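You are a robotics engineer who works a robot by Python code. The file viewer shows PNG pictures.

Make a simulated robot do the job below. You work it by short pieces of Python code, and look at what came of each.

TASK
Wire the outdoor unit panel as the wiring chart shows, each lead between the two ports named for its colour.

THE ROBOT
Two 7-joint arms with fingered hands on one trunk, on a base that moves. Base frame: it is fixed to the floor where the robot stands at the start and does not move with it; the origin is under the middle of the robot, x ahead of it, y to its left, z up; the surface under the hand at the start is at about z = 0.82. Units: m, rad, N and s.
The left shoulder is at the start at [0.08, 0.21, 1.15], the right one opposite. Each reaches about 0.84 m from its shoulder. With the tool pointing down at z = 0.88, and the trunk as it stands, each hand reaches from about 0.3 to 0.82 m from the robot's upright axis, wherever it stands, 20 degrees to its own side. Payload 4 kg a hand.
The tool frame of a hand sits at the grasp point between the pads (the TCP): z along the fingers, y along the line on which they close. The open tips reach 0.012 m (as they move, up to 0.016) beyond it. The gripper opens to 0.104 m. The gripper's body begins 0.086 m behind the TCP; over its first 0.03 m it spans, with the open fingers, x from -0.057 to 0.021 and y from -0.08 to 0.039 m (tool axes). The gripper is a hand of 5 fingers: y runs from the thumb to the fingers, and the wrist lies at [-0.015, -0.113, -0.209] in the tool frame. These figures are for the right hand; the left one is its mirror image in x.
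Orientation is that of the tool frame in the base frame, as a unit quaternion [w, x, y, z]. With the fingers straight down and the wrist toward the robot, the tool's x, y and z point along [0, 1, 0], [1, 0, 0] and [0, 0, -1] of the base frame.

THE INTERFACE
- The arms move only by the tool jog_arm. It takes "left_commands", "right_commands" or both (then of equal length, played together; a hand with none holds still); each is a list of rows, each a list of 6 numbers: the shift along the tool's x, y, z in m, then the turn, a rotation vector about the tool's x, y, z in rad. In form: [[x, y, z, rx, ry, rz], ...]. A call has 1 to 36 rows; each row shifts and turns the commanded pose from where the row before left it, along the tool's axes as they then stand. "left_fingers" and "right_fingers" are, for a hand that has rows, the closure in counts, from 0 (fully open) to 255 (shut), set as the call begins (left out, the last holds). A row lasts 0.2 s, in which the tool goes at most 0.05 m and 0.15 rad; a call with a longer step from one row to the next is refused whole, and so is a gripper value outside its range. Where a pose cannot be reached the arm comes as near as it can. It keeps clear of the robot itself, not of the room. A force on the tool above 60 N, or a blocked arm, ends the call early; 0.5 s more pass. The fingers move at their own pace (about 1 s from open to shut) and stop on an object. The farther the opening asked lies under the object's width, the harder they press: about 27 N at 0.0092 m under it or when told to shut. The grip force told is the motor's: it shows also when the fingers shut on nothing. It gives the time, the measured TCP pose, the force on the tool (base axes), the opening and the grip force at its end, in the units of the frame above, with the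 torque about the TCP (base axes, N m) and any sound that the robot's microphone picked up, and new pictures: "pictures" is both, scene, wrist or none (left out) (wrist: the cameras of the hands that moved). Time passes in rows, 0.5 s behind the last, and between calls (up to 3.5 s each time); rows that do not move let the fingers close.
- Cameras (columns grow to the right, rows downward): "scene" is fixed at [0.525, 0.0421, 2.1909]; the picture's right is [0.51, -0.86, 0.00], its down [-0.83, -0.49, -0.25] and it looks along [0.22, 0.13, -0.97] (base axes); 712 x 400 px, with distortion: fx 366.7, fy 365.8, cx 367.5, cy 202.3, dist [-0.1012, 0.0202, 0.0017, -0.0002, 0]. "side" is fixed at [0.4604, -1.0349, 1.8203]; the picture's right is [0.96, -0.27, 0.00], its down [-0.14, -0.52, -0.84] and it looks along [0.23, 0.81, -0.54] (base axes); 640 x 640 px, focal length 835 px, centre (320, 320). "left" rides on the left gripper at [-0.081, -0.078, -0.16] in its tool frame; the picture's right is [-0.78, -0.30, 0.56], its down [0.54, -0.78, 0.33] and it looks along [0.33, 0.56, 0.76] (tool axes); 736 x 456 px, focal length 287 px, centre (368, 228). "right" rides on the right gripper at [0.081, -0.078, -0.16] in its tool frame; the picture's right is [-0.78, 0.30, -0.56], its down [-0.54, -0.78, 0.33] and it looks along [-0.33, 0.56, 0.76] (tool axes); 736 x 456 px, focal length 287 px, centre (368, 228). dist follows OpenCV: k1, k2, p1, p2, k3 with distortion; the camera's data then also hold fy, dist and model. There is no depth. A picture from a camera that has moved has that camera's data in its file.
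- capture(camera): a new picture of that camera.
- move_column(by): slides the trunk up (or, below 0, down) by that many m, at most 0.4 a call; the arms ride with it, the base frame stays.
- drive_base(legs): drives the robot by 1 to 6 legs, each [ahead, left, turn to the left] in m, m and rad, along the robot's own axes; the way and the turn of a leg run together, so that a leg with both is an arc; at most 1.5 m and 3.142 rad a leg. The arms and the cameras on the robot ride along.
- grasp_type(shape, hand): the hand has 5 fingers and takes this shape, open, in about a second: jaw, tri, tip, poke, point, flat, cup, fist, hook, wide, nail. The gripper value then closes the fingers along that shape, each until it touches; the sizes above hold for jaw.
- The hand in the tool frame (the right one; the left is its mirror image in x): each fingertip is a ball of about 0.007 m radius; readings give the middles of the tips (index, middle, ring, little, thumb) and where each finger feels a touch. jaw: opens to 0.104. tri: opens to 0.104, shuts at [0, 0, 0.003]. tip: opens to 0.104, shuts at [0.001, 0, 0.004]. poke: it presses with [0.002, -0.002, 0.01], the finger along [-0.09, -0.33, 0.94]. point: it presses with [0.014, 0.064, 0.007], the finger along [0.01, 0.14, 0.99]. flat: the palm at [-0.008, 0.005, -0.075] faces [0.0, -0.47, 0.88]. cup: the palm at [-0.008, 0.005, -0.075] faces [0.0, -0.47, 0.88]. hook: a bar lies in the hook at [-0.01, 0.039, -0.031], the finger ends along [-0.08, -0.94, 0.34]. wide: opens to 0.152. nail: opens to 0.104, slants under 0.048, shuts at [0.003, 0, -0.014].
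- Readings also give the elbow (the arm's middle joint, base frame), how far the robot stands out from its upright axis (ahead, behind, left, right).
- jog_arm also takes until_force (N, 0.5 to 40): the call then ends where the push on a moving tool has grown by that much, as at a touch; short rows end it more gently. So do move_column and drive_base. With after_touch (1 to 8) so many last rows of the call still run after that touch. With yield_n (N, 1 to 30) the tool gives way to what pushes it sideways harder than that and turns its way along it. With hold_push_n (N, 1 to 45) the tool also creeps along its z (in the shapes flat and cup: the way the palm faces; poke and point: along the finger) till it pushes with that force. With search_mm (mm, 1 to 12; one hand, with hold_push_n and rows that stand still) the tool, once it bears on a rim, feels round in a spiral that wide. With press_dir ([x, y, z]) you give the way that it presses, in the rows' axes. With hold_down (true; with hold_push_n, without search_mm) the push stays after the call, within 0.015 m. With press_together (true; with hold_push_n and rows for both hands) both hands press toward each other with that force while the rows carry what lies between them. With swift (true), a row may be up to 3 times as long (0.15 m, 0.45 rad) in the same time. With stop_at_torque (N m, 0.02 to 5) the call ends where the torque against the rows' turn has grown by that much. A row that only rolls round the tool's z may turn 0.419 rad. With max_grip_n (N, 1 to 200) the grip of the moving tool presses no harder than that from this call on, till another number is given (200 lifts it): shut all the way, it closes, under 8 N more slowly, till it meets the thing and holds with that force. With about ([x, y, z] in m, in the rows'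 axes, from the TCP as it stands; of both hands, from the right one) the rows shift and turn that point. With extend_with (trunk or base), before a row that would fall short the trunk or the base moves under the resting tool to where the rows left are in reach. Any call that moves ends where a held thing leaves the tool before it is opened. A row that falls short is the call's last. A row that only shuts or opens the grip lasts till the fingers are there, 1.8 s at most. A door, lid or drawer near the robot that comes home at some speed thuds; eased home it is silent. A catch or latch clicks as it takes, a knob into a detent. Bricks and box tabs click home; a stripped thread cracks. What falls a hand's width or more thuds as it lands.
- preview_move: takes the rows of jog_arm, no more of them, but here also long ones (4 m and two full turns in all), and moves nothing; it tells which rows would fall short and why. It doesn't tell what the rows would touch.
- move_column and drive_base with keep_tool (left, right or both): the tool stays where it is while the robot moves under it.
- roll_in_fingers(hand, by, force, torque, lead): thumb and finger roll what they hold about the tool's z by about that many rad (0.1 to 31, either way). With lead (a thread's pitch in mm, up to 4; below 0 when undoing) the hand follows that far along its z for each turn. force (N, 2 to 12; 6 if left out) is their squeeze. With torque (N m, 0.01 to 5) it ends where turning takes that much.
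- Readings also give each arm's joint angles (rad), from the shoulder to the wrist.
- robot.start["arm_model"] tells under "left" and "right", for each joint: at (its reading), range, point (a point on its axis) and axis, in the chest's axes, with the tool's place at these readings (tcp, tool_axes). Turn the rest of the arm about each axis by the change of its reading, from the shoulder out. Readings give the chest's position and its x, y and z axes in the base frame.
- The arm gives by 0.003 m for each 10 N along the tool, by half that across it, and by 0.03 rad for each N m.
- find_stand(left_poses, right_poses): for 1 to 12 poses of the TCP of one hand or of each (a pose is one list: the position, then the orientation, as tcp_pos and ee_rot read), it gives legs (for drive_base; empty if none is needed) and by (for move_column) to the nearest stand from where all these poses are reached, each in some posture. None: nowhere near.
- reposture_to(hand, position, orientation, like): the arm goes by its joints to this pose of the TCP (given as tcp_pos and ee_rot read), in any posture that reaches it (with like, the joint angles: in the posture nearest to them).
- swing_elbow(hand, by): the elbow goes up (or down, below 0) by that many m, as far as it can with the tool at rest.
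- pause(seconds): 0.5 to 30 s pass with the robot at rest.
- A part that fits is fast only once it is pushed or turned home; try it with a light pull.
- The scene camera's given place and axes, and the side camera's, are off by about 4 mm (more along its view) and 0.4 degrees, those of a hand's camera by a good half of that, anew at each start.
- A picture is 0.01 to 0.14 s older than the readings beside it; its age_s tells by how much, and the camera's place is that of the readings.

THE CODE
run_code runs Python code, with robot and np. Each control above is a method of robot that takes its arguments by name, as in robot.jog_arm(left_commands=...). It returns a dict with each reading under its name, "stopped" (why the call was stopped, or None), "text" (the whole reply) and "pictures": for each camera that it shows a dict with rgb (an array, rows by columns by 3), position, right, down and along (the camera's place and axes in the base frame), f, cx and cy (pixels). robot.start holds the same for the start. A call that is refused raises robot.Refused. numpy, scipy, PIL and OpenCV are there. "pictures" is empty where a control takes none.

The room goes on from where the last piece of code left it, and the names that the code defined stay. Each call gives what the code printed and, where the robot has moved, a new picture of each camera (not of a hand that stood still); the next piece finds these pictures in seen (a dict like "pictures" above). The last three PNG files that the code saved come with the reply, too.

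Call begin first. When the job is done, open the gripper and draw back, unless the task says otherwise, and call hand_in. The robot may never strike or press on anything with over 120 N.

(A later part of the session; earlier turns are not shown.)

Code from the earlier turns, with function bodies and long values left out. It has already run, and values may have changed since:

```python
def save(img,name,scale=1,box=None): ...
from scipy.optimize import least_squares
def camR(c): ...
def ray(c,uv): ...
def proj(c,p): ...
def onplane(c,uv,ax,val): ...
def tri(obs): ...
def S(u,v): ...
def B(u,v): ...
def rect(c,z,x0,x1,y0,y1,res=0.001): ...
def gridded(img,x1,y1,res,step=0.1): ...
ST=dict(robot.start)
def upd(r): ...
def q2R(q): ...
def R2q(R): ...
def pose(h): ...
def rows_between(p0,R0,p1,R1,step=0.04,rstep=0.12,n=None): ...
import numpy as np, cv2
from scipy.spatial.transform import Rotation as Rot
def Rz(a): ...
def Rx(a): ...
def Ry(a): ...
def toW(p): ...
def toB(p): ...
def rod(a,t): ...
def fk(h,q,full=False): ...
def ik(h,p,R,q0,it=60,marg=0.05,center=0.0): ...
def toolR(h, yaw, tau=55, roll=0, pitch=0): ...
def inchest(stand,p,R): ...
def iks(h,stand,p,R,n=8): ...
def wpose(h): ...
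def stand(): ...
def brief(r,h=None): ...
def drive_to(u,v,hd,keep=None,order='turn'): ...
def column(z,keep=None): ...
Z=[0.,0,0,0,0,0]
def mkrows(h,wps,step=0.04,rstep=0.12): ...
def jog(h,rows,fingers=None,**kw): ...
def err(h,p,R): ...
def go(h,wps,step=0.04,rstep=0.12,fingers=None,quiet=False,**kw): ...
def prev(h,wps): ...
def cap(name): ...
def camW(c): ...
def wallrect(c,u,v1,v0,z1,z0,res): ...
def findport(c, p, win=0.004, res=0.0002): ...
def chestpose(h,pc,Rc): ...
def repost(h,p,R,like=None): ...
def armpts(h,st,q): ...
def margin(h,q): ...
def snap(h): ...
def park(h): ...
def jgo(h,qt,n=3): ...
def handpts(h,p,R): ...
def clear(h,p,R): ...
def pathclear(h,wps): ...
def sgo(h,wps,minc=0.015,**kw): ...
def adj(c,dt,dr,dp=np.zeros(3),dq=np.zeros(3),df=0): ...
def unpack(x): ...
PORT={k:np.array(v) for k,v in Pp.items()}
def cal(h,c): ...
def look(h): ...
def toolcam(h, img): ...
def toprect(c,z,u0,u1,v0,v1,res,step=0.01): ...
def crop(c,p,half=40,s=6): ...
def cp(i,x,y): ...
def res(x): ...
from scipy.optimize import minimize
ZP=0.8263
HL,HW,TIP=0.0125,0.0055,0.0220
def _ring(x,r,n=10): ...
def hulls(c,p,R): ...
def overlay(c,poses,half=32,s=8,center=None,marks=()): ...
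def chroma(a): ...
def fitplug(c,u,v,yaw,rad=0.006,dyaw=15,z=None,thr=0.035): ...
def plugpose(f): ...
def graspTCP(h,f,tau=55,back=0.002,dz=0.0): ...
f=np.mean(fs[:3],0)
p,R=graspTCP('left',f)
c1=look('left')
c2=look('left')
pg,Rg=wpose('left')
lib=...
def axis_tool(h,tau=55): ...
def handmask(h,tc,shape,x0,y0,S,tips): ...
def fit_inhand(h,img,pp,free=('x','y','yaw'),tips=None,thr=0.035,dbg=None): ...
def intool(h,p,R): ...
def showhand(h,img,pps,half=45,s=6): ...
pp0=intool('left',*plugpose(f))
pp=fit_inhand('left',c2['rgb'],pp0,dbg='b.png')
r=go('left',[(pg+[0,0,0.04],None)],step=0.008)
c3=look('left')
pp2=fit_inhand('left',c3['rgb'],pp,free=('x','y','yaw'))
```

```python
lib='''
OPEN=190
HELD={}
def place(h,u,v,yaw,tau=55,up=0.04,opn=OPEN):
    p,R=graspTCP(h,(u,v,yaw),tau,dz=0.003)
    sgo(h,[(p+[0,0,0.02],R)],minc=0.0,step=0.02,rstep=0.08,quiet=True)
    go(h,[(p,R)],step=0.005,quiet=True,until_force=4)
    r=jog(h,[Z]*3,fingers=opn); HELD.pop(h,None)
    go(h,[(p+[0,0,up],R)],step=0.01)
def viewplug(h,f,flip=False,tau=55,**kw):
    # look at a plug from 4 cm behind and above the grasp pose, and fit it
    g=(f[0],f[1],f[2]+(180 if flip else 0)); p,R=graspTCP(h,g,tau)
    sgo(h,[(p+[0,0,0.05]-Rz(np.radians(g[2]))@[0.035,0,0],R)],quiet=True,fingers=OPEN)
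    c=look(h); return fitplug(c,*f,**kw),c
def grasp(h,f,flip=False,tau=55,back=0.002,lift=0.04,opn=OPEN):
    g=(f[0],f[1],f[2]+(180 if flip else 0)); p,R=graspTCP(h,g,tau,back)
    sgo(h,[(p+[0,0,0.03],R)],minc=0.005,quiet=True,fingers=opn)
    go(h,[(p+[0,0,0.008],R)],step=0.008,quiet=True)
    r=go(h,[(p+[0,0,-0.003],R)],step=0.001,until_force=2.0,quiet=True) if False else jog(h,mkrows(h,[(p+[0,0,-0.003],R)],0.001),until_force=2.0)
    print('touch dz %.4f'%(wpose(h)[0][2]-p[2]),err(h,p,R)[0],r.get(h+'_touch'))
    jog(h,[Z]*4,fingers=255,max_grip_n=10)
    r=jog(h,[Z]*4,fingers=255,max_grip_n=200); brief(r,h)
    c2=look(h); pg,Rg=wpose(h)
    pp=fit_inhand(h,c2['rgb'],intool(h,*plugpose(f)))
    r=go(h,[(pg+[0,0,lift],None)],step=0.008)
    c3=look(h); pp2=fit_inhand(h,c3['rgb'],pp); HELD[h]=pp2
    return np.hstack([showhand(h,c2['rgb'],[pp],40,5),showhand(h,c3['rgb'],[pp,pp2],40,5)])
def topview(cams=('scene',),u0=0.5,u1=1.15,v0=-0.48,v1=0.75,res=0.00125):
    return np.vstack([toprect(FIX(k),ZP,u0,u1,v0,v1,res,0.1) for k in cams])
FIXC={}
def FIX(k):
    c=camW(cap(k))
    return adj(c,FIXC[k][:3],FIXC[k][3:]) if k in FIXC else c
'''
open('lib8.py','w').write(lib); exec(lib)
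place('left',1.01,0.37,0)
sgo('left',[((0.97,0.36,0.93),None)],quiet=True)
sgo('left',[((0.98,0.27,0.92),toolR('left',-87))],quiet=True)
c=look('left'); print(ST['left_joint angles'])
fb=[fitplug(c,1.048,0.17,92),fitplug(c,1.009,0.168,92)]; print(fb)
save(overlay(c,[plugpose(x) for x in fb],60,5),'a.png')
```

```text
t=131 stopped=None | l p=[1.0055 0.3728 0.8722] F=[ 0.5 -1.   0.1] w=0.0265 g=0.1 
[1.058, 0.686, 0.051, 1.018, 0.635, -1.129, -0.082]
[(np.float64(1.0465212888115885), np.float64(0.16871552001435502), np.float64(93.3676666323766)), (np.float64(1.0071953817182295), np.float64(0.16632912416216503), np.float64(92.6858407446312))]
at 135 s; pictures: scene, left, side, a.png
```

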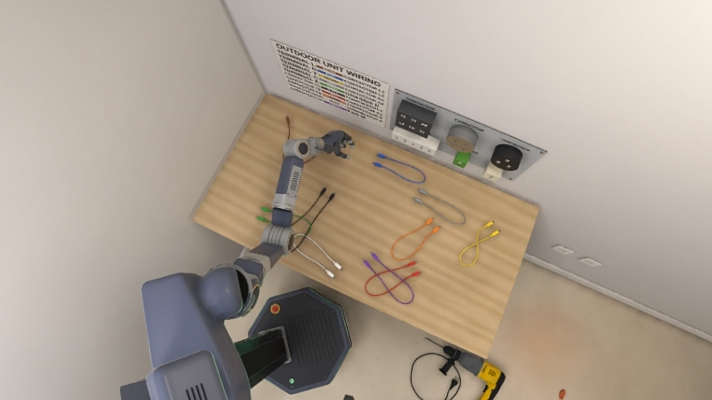

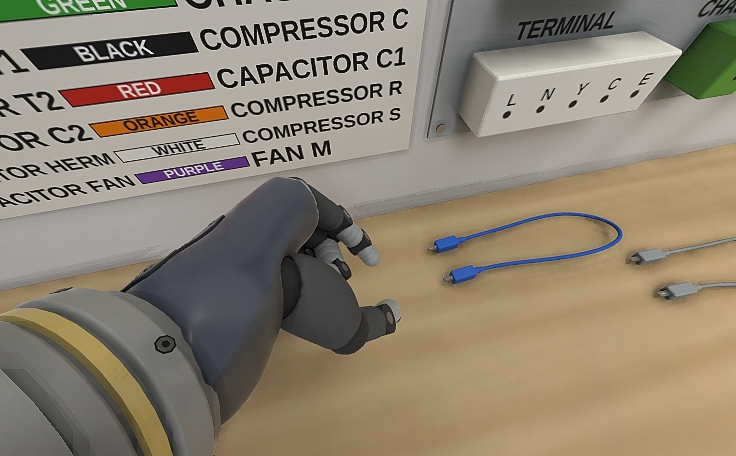

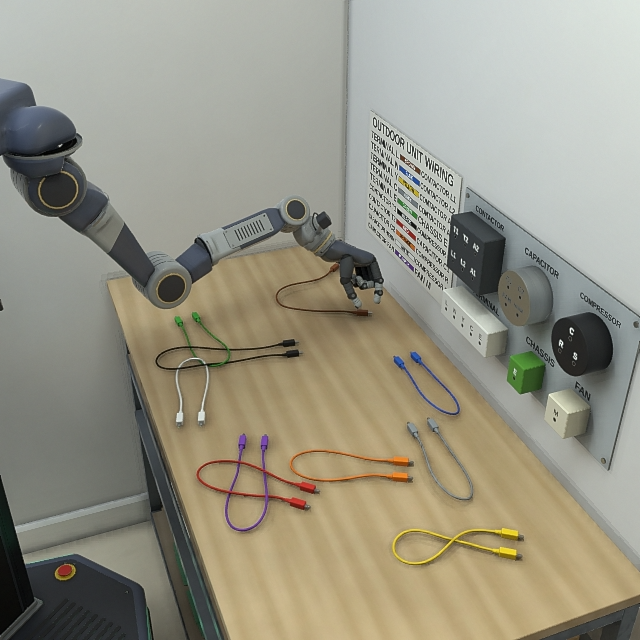

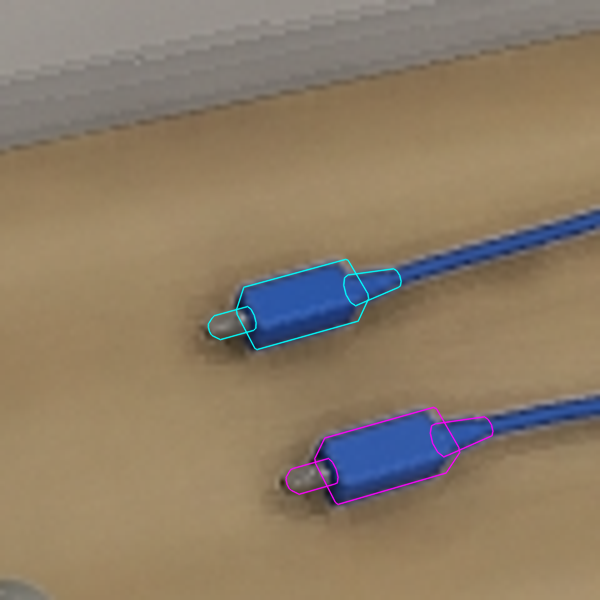

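```python
im=grasp('left',fb[1],flip=True,back=0.0); save(im,'a.png')
p,R=graspTCP('left',(0.74,0.17,-87))
sgo('left',[(p+[0,0,0.04],R)],step=0.02); print(ST['left_joint angles'],toW(ST['left_elbow']))
```

```text
touch dz 0.0018 [-0.0015 -0.0003 -0.0018] [[0.0042, 0.0213, 0.0117], None, None, None, None]
t=142 stopped=None | l p=[1.0087 0.168  0.8322] F=[-0.2 -0.1  0.4] w=0.0081 g=12.0 left_touch: [[-0.0011, 0.0046, 0.0035], -, -, -, [-0.0001, -0.008, 0.0037]]
inhand fit {'x': -2.2, 'y': 0.5, 'yaw': -4.2}
t=144 stopped=None | l p=[1.0077 0.1704 0.8706] F=[-0.2 -1.  -0.3] w=0.0083 g=11.8 left_touch: [[-0.0016, 0.005, 0.0042], -, -, -, [0.0007, -0.0075, 0.0032]]
inhand fit {'x': -0.0, 'y': 0.0, 'yaw': 0.1}
t=148 stopped=None | l p=[0.741  0.1736 0.8706] F=[ 0.5  0.2 -0.5] w=0.0064 g=11.9 left_touch: [[-0.0009, 0.0052, 0.0045], -, -, -, [-0.0007, -0.0067, 0.0033]]
[0.829, -0.187, 0.052, 1.873, 0.552, -0.997, 0.115] [0.3235 0.2965 0.9775]
at 149 s; pictures: scene, left, side, a.png
```

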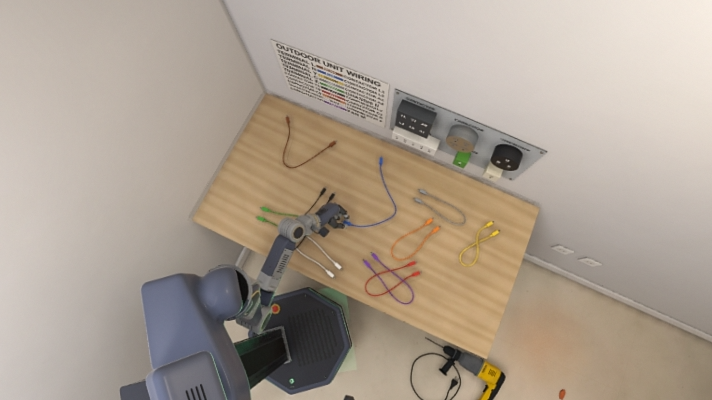

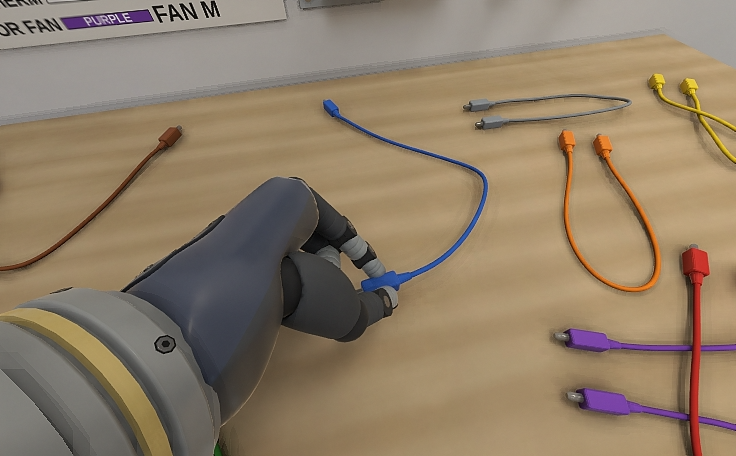

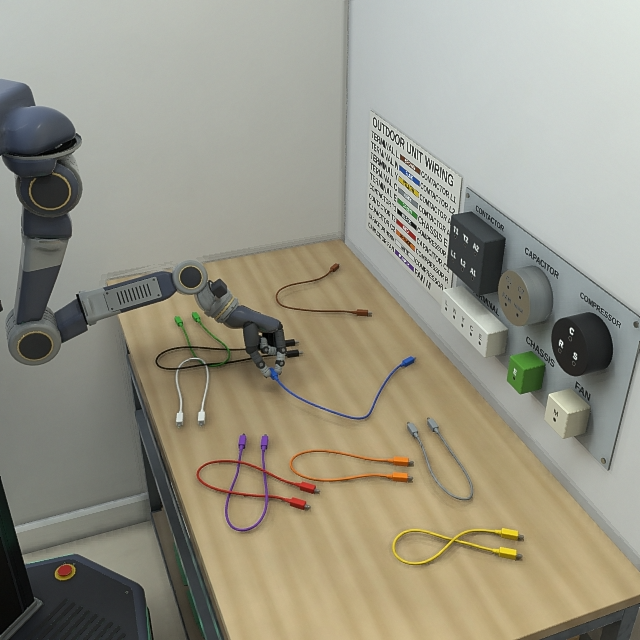

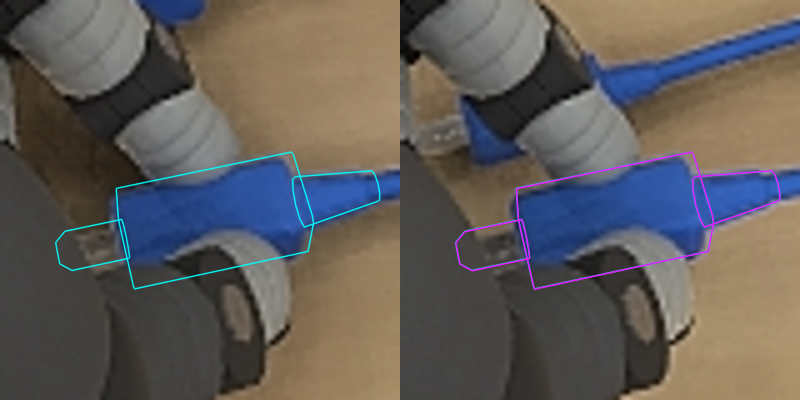

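```python
place('left',0.76,0.17,-87)
sgo('left',[((0.85,0.2,0.95),toolR('left',-30))],quiet=True)
c=look('left')
save(toprect(c,ZP,0.7,1.12,-0.1,0.45,0.0008,0.05),'a.png')
```

```text
t=156 stopped=None | l p=[0.7585 0.1734 0.8727] F=[-0.4  0.7  0.6] w=0.0263 g=0.0
at 159 s; pictures: scene, left, side, a.png
```

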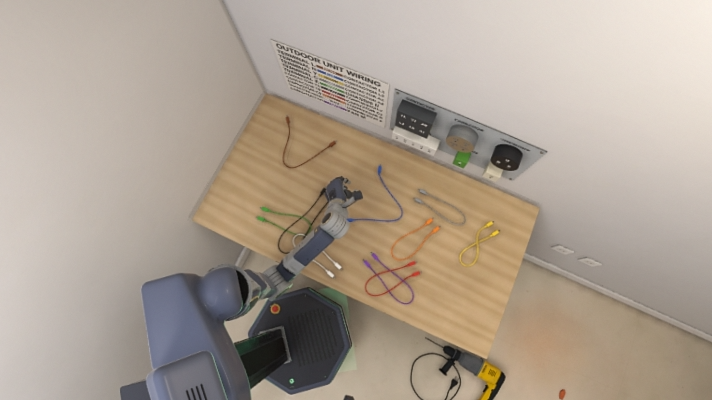

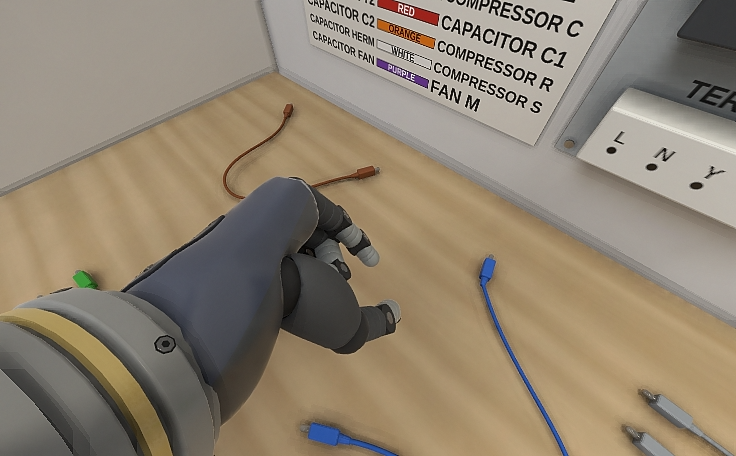

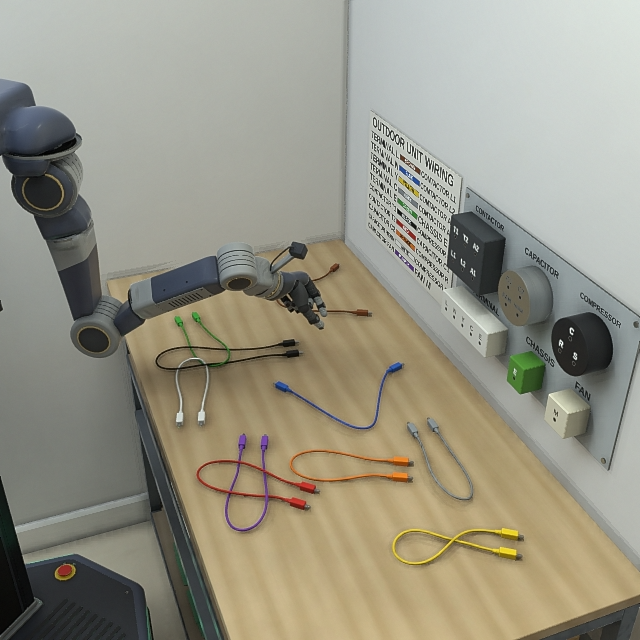

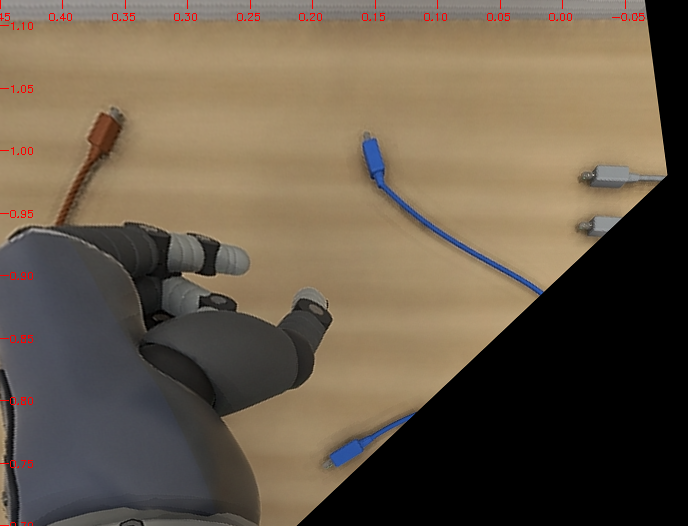

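```python
f=fitplug(c,0.995,0.151,14); print(f)
f,c=viewplug('left',f); print(f)
im=grasp('left',f)
p,R=graspTCP('left',(0.87,0.17,45)); sgo('left',[(p+[0,0,0.04],R)],step=0.02,quiet=True)
place('left',0.87,0.17,45)
sgo('left',[((0.88,0.25,0.95),toolR('left',10)),((0.93,0.5,0.93),toolR('left',10))],quiet=True)
c=look('left')
save(im,'b.png'); save(toprect(c,ZP,0.85,1.12,0.3,0.7,0.0008,0.05),'a.png')
```

```text
(np.float64(0.9921025839725189), np.float64(0.15106118969845508), np.float64(16.94379606054595))
(np.float64(0.9935643993816543), np.float64(0.1502721167613866), np.float64(16.802505173557478))
Traceback (most recent call last):
  File "code29", line 4, in <module>
    im=grasp('left',f)
Exception: left hand would fall short: row 1 (row 1: joint 4 at its end (1 is at the shoulder); short by 0.032 m and 0.0 rad; the last pose is in reach with the trunk moved by -0.1 m; with extend_with the robot looks for a place from which the rows are in reach)
at 162 s; pictures: scene, left, side
```

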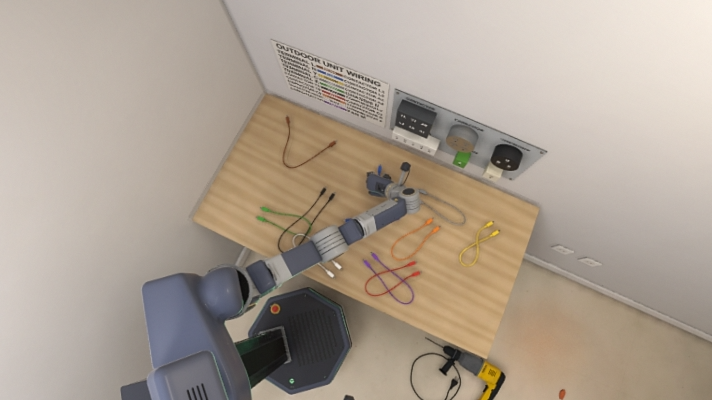

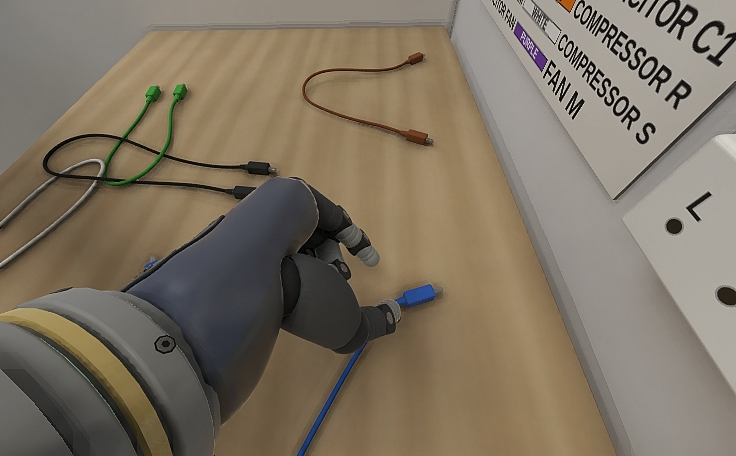

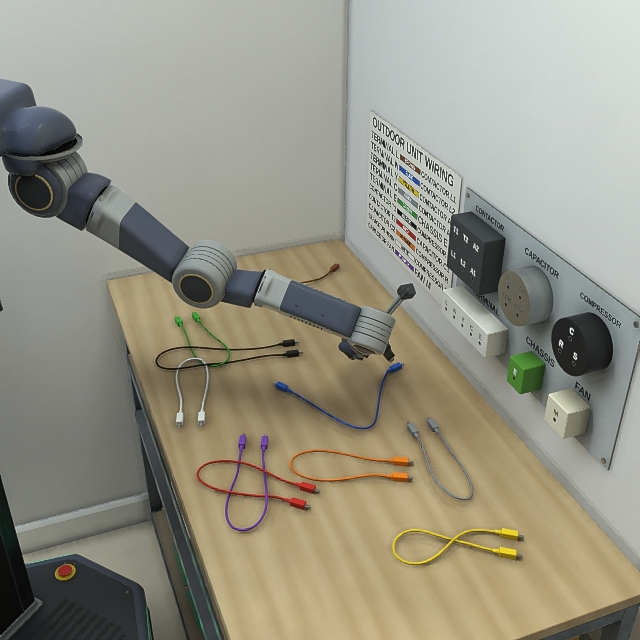

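```python
drive_to(0.185,0.09,-50,keep='left')
column(1.24,keep='left')
f,c=viewplug('left',f); print(f)
im=grasp('left',f)
p,R=graspTCP('left',(0.87,0.17,45)); sgo('left',[(p+[0,0,0.04],R)],step=0.02,quiet=True)
place('left',0.87,0.17,45); print(ST['left_joint angles'])
sgo('left',[((0.88,0.25,0.95),toolR('left',10)),((0.93,0.48,0.93),toolR('left',10))],quiet=True)
c=look('left')
save(im,'b.png'); save(toprect(c,ZP,0.85,1.12,0.3,0.7,0.0008,0.05),'a.png')
```

```text
stand [  0.187   0.088 -49.532   1.27 ] None
(np.float64(0.993853904387804), np.float64(0.1497453515925285), np.float64(16.691132855376114))
touch dz 0.0016 [ 0.001  -0.0006 -0.0016] [None, None, None, None, [0.0048, -0.0233, 0.0117]]
t=174 stopped=None | l p=[0.9892 0.1492 0.8324] F=[ 0.  -0.1  0. ] w=0.0032 g=26.4 left_touch: [[-0.0008, 0.0039, 0.0033], -, -, -, [-0.0013, -0.0082, 0.0037]]
inhand fit {'x': -0.4, 'y': -2.1, 'yaw': -5.9}
t=176 stopped=None | l p=[0.9915 0.1488 0.8722] F=[0.9 0.5 0.3] w=0.0032 g=26.7 left_touch: [[-0.001, 0.0046, 0.0037], -, -, -, [-0.0014, -0.0081, 0.0041]]
inhand fit {'x': -0.0, 'y': -0.2, 'yaw': 1.0}
t=184 stopped=None | l p=[0.8674 0.168  0.8742] F=[-0.5  0.9  0.2] w=0.0283 g=0.1 
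[0.483, 0.726, 0.068, 0.894, -0.859, -1.95, 2.71]
at 187 s; pictures: scene, right, left, side, b.png, a.png
```

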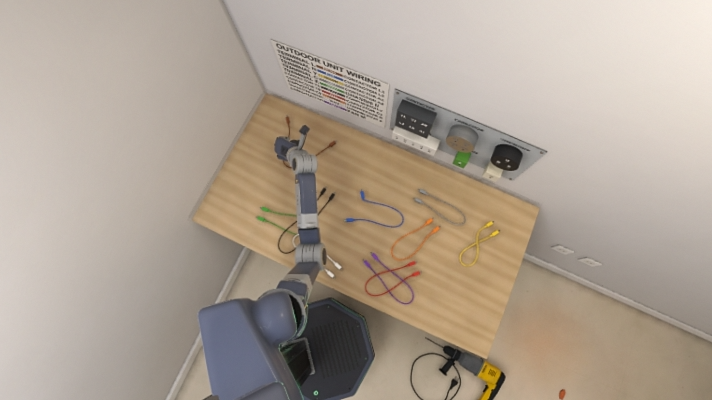

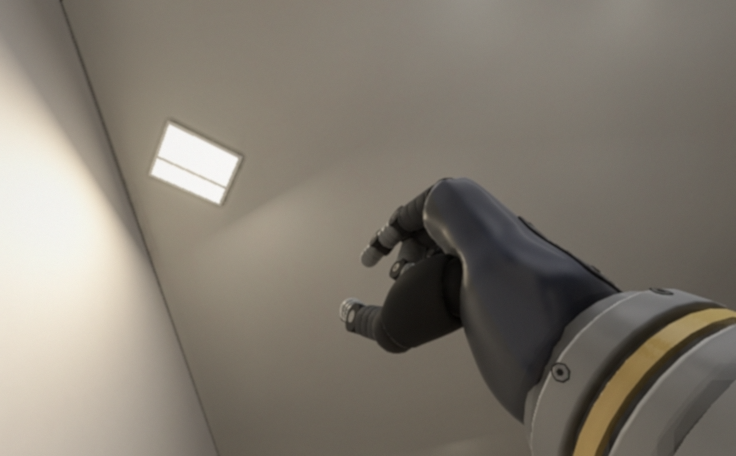

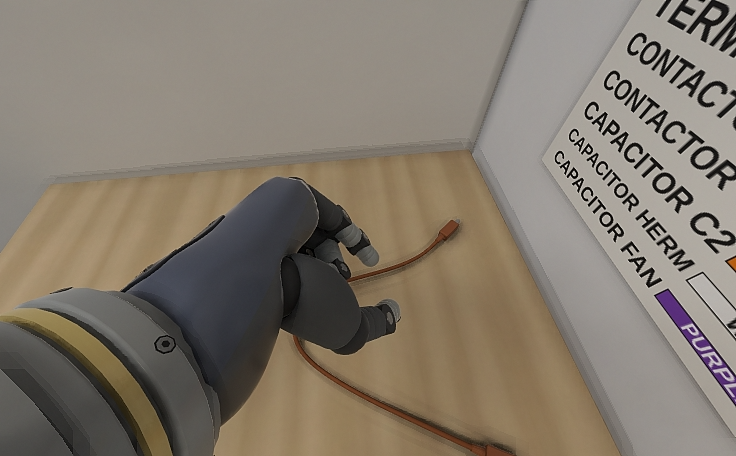

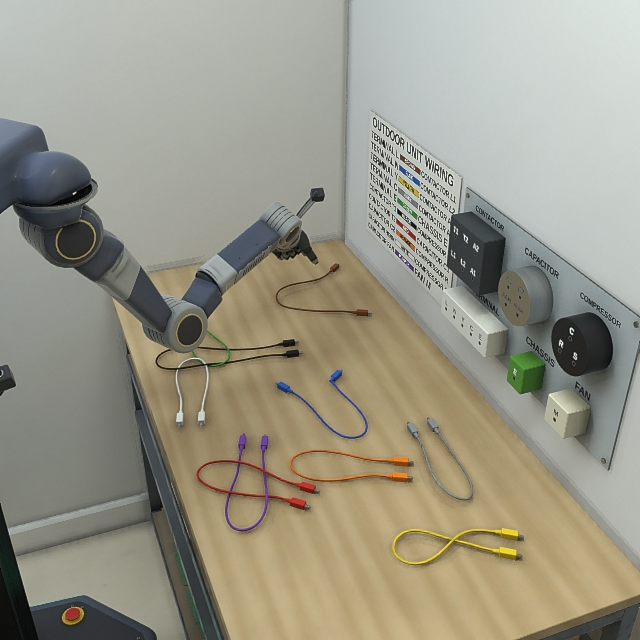

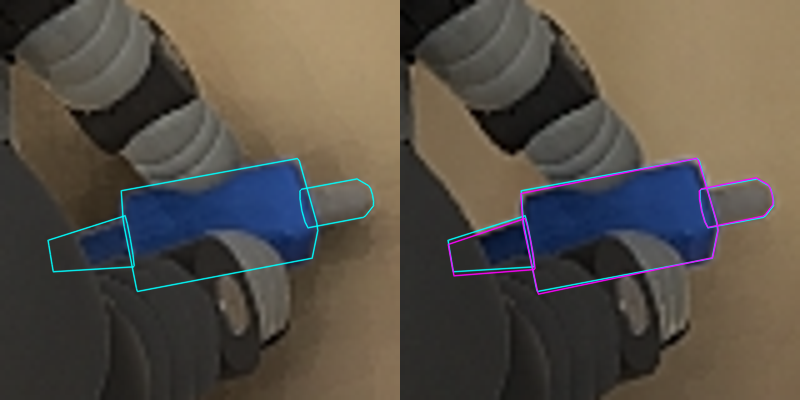

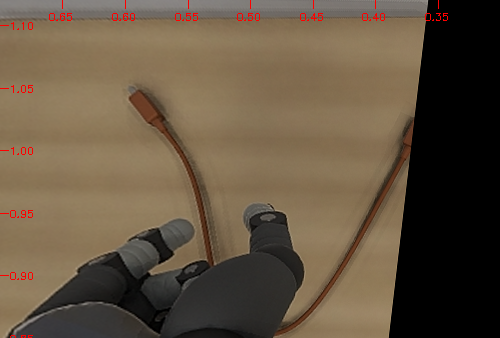

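```python
lib='''
def plugtool(h,tip,roll,yaw=0,pitch=0):
    pp,Rp=HELD[h]; Rw=Rz(np.radians(yaw))@Ry(np.radians(pitch))@Rx(np.radians(roll)); R=Rw@Rp.T
    return np.array(tip)-R@(pp+Rp@[TIP,0,0]),R
def tipnow(h):
    p,R=wpose(h); pp,Rp=HELD[h]; return p+R@(pp+Rp@[TIP,0,0]),R@Rp[:,0]
'''
open('lib9.py','w').write(lib); exec(lib)
sgo('left',[((0.95,0.38,0.92),toolR('left',-20))],quiet=True)
f,c=viewplug('left',(1.015,0.366,-25)); print(f)
im=grasp('left',f); save(im,'b.png')
p1,R1=plugtool('left',(1.02,0.25,0.96),-30); p2,R2=plugtool('left',PORT['L']-[0.025,0,0],-60)
print(pathclear('left',[(p1,R1),(p2,R2)]),prev('left',[(p1,R1),(p2,R2),(p2+[0.04,0,0],R2)])['text'])
```

```text
(np.float64(1.011752916496209), np.float64(0.3663409918027569), np.float64(-25.867644670145932))
touch dz 0.0016 [ 0.0009 -0.0023 -0.0016] [[0.0055, 0.0206, 0.0112], None, None, None, None]
t=197 stopped=None | l p=[1.0076 0.3699 0.8324] F=[-0.2 -0.1  0.6] w=0.0079 g=11.9 left_touch: [[-0.001, 0.004, 0.004], -, -, -, [-0.0004, -0.008, 0.0026]]
inhand fit {'x': 1.1, 'y': -2.4, 'yaw': -4.2}
t=199 stopped=None | l p=[1.0081 0.3687 0.8709] F=[-0.3 -0.1 -0.9] w=0.0079 g=12.6 left_touch: [[-0.001, 0.0039, 0.0041], -, -, -, [-0.0007, -0.0077, 0.0032]]
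inhand fit {'x': -0.1, 'y': -0.0, 'yaw': -0.6}
{'table': 0.048, 'wall': 0.047, 'side': 0.291} every row is in reach
left fingertips at the last pose, as now bent (base frame): [[1.056, 0.245, 0.949], [1.011, 0.273, 0.983], [0.994, 0.265, 0.985], [0.981, 0.262, 0.985], [1.057, 0.235, 0.968]]
at 200 s; pictures: scene, left, side, b.png
```

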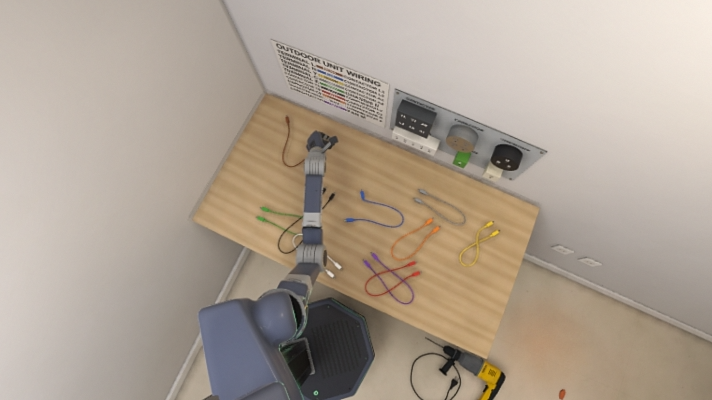

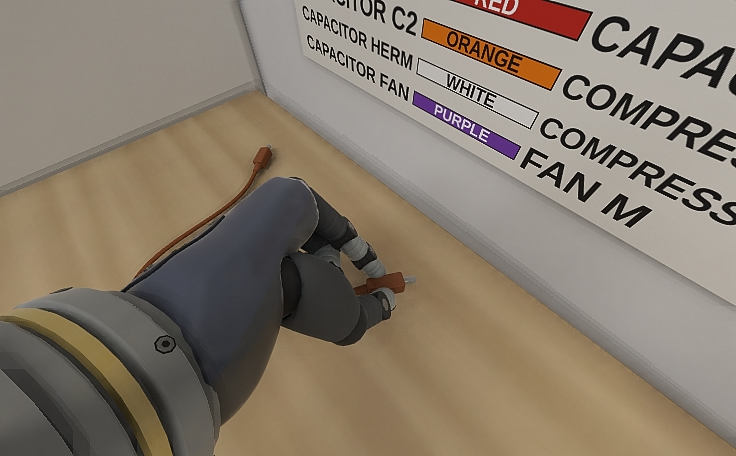

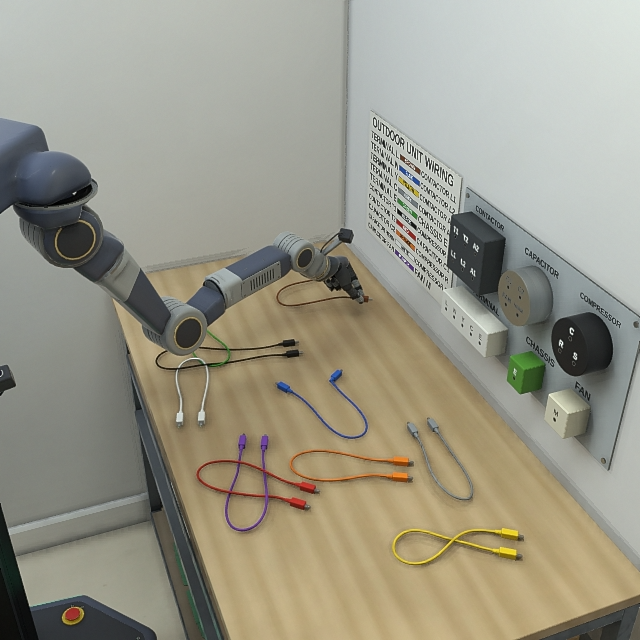

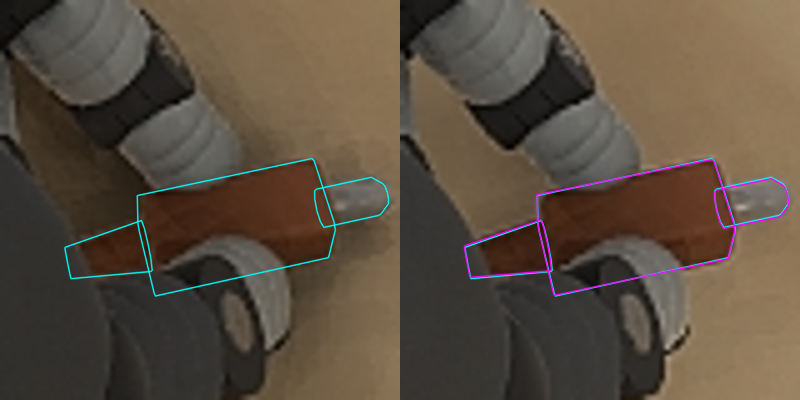

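```python
p1,R1=plugtool('left',(0.82,0.2,0.97),-30)
sgo('left',[(p1+[0.1,0.1,0],R1),(p1,R1),(p2-[0.06,0,0],R2),(p2,R2)],step=0.02,rstep=0.08)
print(tipnow('left'),ST['left_joint angles'],ST['left_fingertips'])
c=look('left')
save(showhand('left',c['rgb'],[HELD['left']],60,6),'b.png')
save(wallrect(c,1.087,0.2,-0.1,1.15,0.92,0.0004),'a.png')
```

```text
t=207 stopped=None | l p=[1.0351 0.1367 0.9574] F=[1.1 0.3 0.5] w=0.0064 g=12.3 left_touch: [[-0.0015, 0.0038, 0.0045], -, -, -, [-0.0011, -0.008, 0.003]]
(array([1.0637, 0.1297, 0.9572]), array([1.    , 0.0014, 0.0003])) [0.805, 0.958, 0.38, 0.915, 0.03, -1.459, 1.88] [[-0.0028, 0.008, 0.0038], [0.008, -0.0014, -0.0587], [0.0251, -0.0036, -0.0658], [0.0364, -0.0046, -0.0707], [0.0004, -0.0129, 0.0032]]
at 207 s; pictures: scene, left, side, b.png, a.png
```

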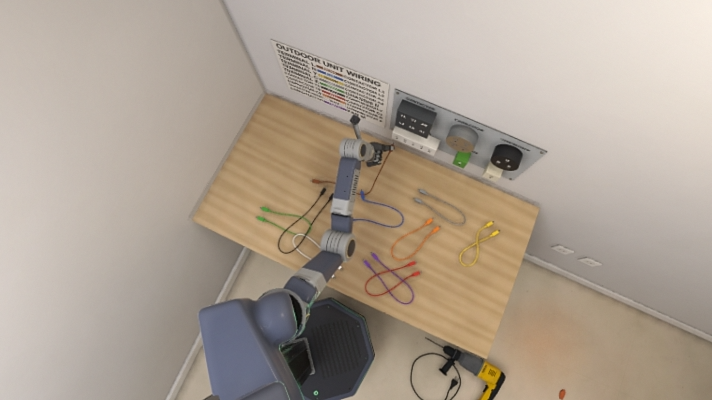

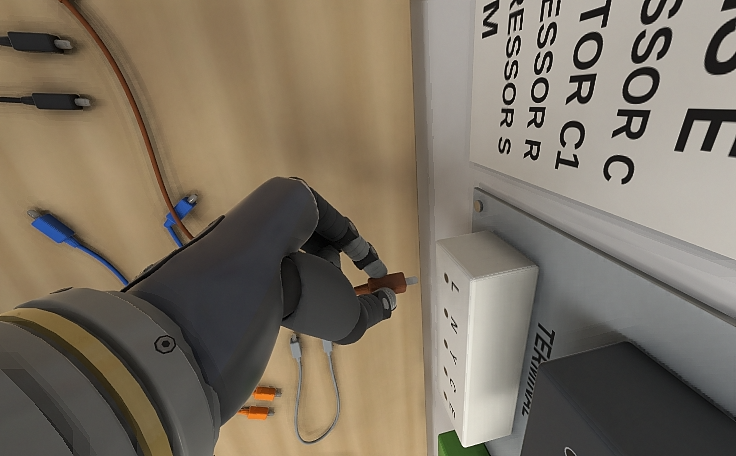

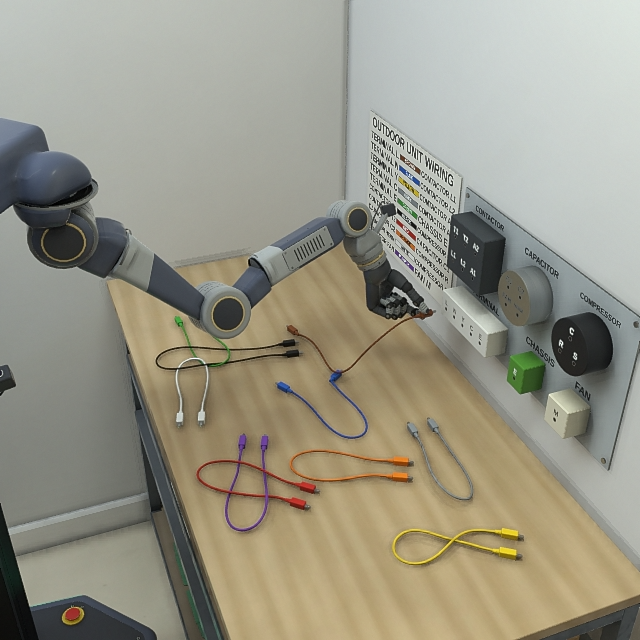

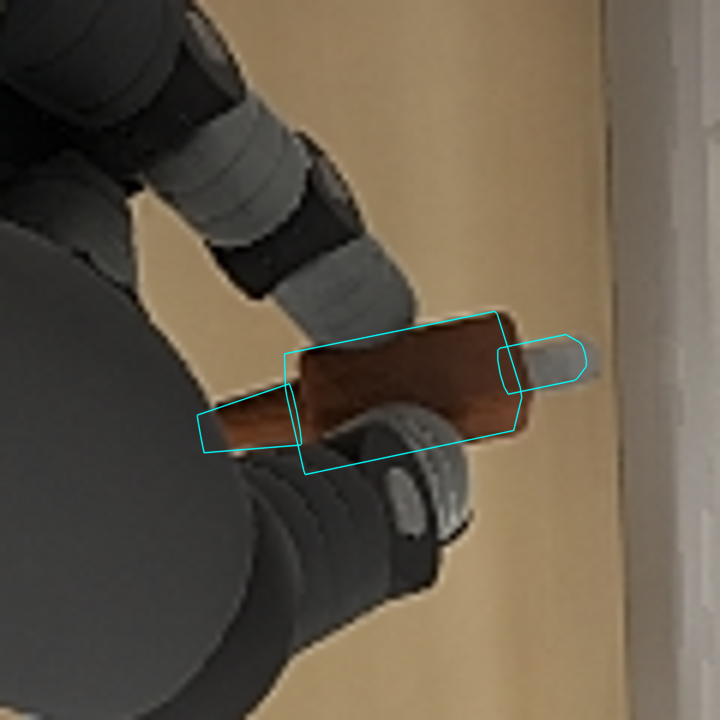

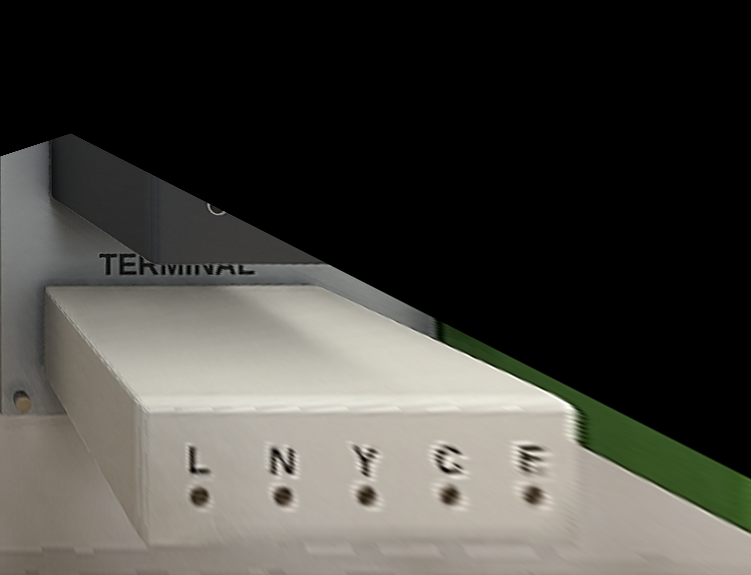

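```python
lib='''
def detect(c,p,win=7):
    # template: dark 6 mm disc with a lighter ring, as seen from this camera
    S=4; uv=proj(c,p); a=np.arange(24)*2*np.pi/24; circ=np.stack([0*a,np.cos(a),np.sin(a)],1)
    hi=proj(c,p+0.0029*circ)-uv; ho=proj(c,p+0.0046*circ)-uv; r=int(np.abs(ho).max())+2
    if not(r+2<uv[0]<736-r-2 and r+2<uv[1]<456-r-2): return None
    def fill(hh):
        M=np.zeros((2*r*S+1,2*r*S+1),np.uint8); cv2.fillConvexPoly(M,np.round((hh*S+r*S)*16).astype(np.int32),255,cv2.LINE_AA,4); return cv2.GaussianBlur(M.astype(np.float32)/255,(0,0),2)
    i,o=fill(hi),fill(ho); ring=np.clip(o-i,0,1); k=ring/ring.sum()-i/i.sum()
    im,(x0,y0,_)=crop(c,p,r+win,S); g=np.log(im.astype(np.float32).mean(2)+25)
    s=cv2.matchTemplate(g,k,cv2.TM_CCORR); _,mx,_,loc=cv2.minMaxLoc(s)
    return np.array([x0+(loc[0]+r*S+0.5)/S-0.5,y0+(loc[1]+r*S+0.5)/S-0.5]),mx
def locate(c,ports,d0=np.zeros(3),win=7,sig=0.003):
    ob=[]
    for k in ports:
        d=detect(c,PORT[k]+d0,win)
        if d is not None and d[1]>0.08: ob.append((k,d[0],d[1]))
    def res(x): return np.r_[np.concatenate([(proj(c,PORT[k]+x)-uv)/0.35 for k,uv,_ in ob]),(x-d0)/sig]
    s=least_squares(res,d0+1e-6,loss='soft_l1',x_scale=0.001)
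    print('panel offset mm',(s.x*1000).round(1),{k:(round(m,2),round(float(np.linalg.norm(proj(c,PORT[k]+s.x)-uv)),1)) for k,uv,m in ob}); return s.x
'''
open('lib10.py','w').write(lib); exec(lib)
off=locate(c,['L','N','Y','C','E'])
pp=fit_inhand('left',c['rgb'],HELD['left']); 
save(overlay(c,[(wpose('left')[0]+wpose('left')[1]@pp[0],wpose('left')[1]@pp[1])],80,5,center=PORT['N']-[0.01,0,0],marks=[PORT[k]+off for k in ['L','N','Y','C','E']]),'a.png')
print(c['position'],wpose('left')[0]+wpose('left')[1]@toolcam('left',None)['position'])
```

```text
panel offset mm [-3.2 -3.8  1.7] {'L': (0.55, 0.0), 'N': (0.57, 0.0), 'Y': (0.52, 0.1), 'C': (0.46, 0.1), 'E': (0.38, 0.1)}
inhand fit {'x': 1.1, 'y': -0.2, 'yaw': -1.6}
[1.0108 0.2503 1.1184] [1.0124 0.2488 1.119 ]
at 207 s; pictures: a.png
```

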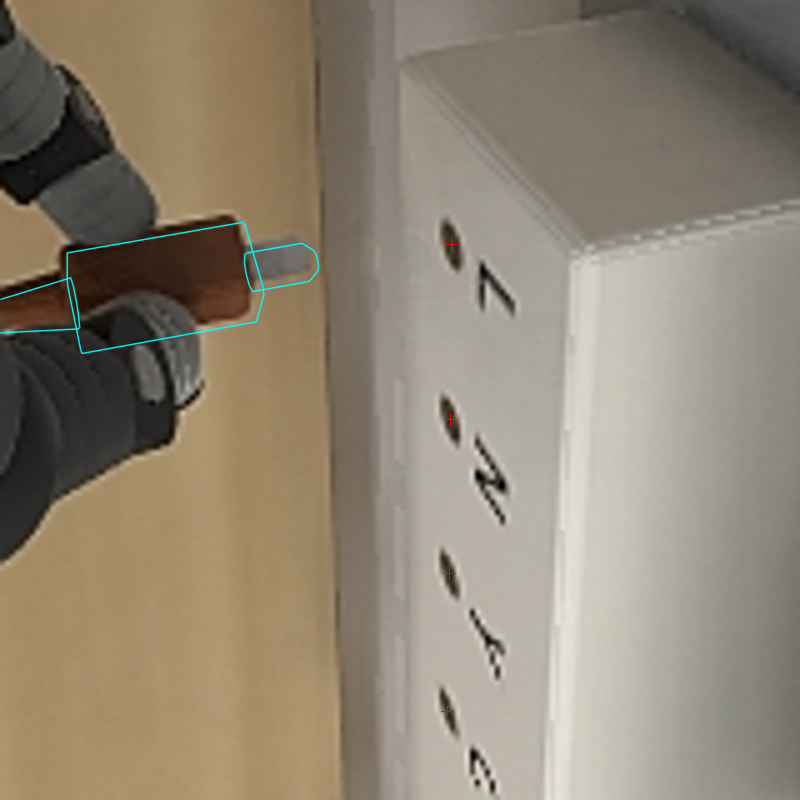

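```python
lib='''
def look(h):
    img=snap(h)['rgb']; tc=toolcam(h,img); p,R=wpose(h); c=dict(tc); c['position']=p+R@tc['position']
    for k in('right','down','along'): c[k]=R@tc[k]
    return c
def heldW(h):
    p,R=wpose(h); return p+R@HELD[h][0],R@HELD[h][1]
def nudge(h,d,n=2,**kw):
    p,R=wpose(h); return jog(h,[[float(x) for x in R.T@np.array(d)/n]+[0,0,0]]*n,**kw)
'''
open('lib11.py','w').write(lib); exec(lib)
HELD['left']=pp
TERM=['L','N','Y','C','E']
c=look('left'); off=locate(c,TERM,off)
p,R=plugtool('left',PORT['L']+off-[0.006,0,0],-60); go('left',[(p,R)],step=0.008)
c=look('left'); off=locate(c,TERM,off); t,a=tipnow('left'); print('tip-port mm',(t-PORT['L']-off)*1000,a)
save(overlay(c,[heldW('left')],45,8,center=PORT['L']-[0.02,0,0],marks=[PORT[k]+off for k in TERM]),'a.png')
sdc=FIX('side'); save(overlay(sdc,[heldW('left')],30,12,marks=[PORT['L']]),'b.png')
```

```text
panel offset mm [-1.9 -5.4  1.6] {'L': (0.55, 0.3), 'N': (0.57, 0.1), 'Y': (0.52, 0.1), 'C': (0.45, 0.2), 'E': (0.38, 0.2)}
t=208 stopped=None | l p=[1.0488 0.1338 0.9591] F=[-0.2 -0.2  0. ] w=0.0072 g=12.3 left_touch: [[-0.0021, 0.0034, 0.0036], -, -, -, [-0.0018, -0.008, 0.0034]]
panel offset mm [-2.4 -4.   1.3] {'L': (0.34, 0.2), 'N': (0.43, 0.1), 'Y': (0.38, 0.2), 'C': (0.31, 0.1), 'E': (0.25, 0.1)}
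tip-port mm [-6.3433  0.6029  1.1325] [ 1.     -0.0023  0.0086]
at 209 s; pictures: scene, left, side, a.png, b.png
```

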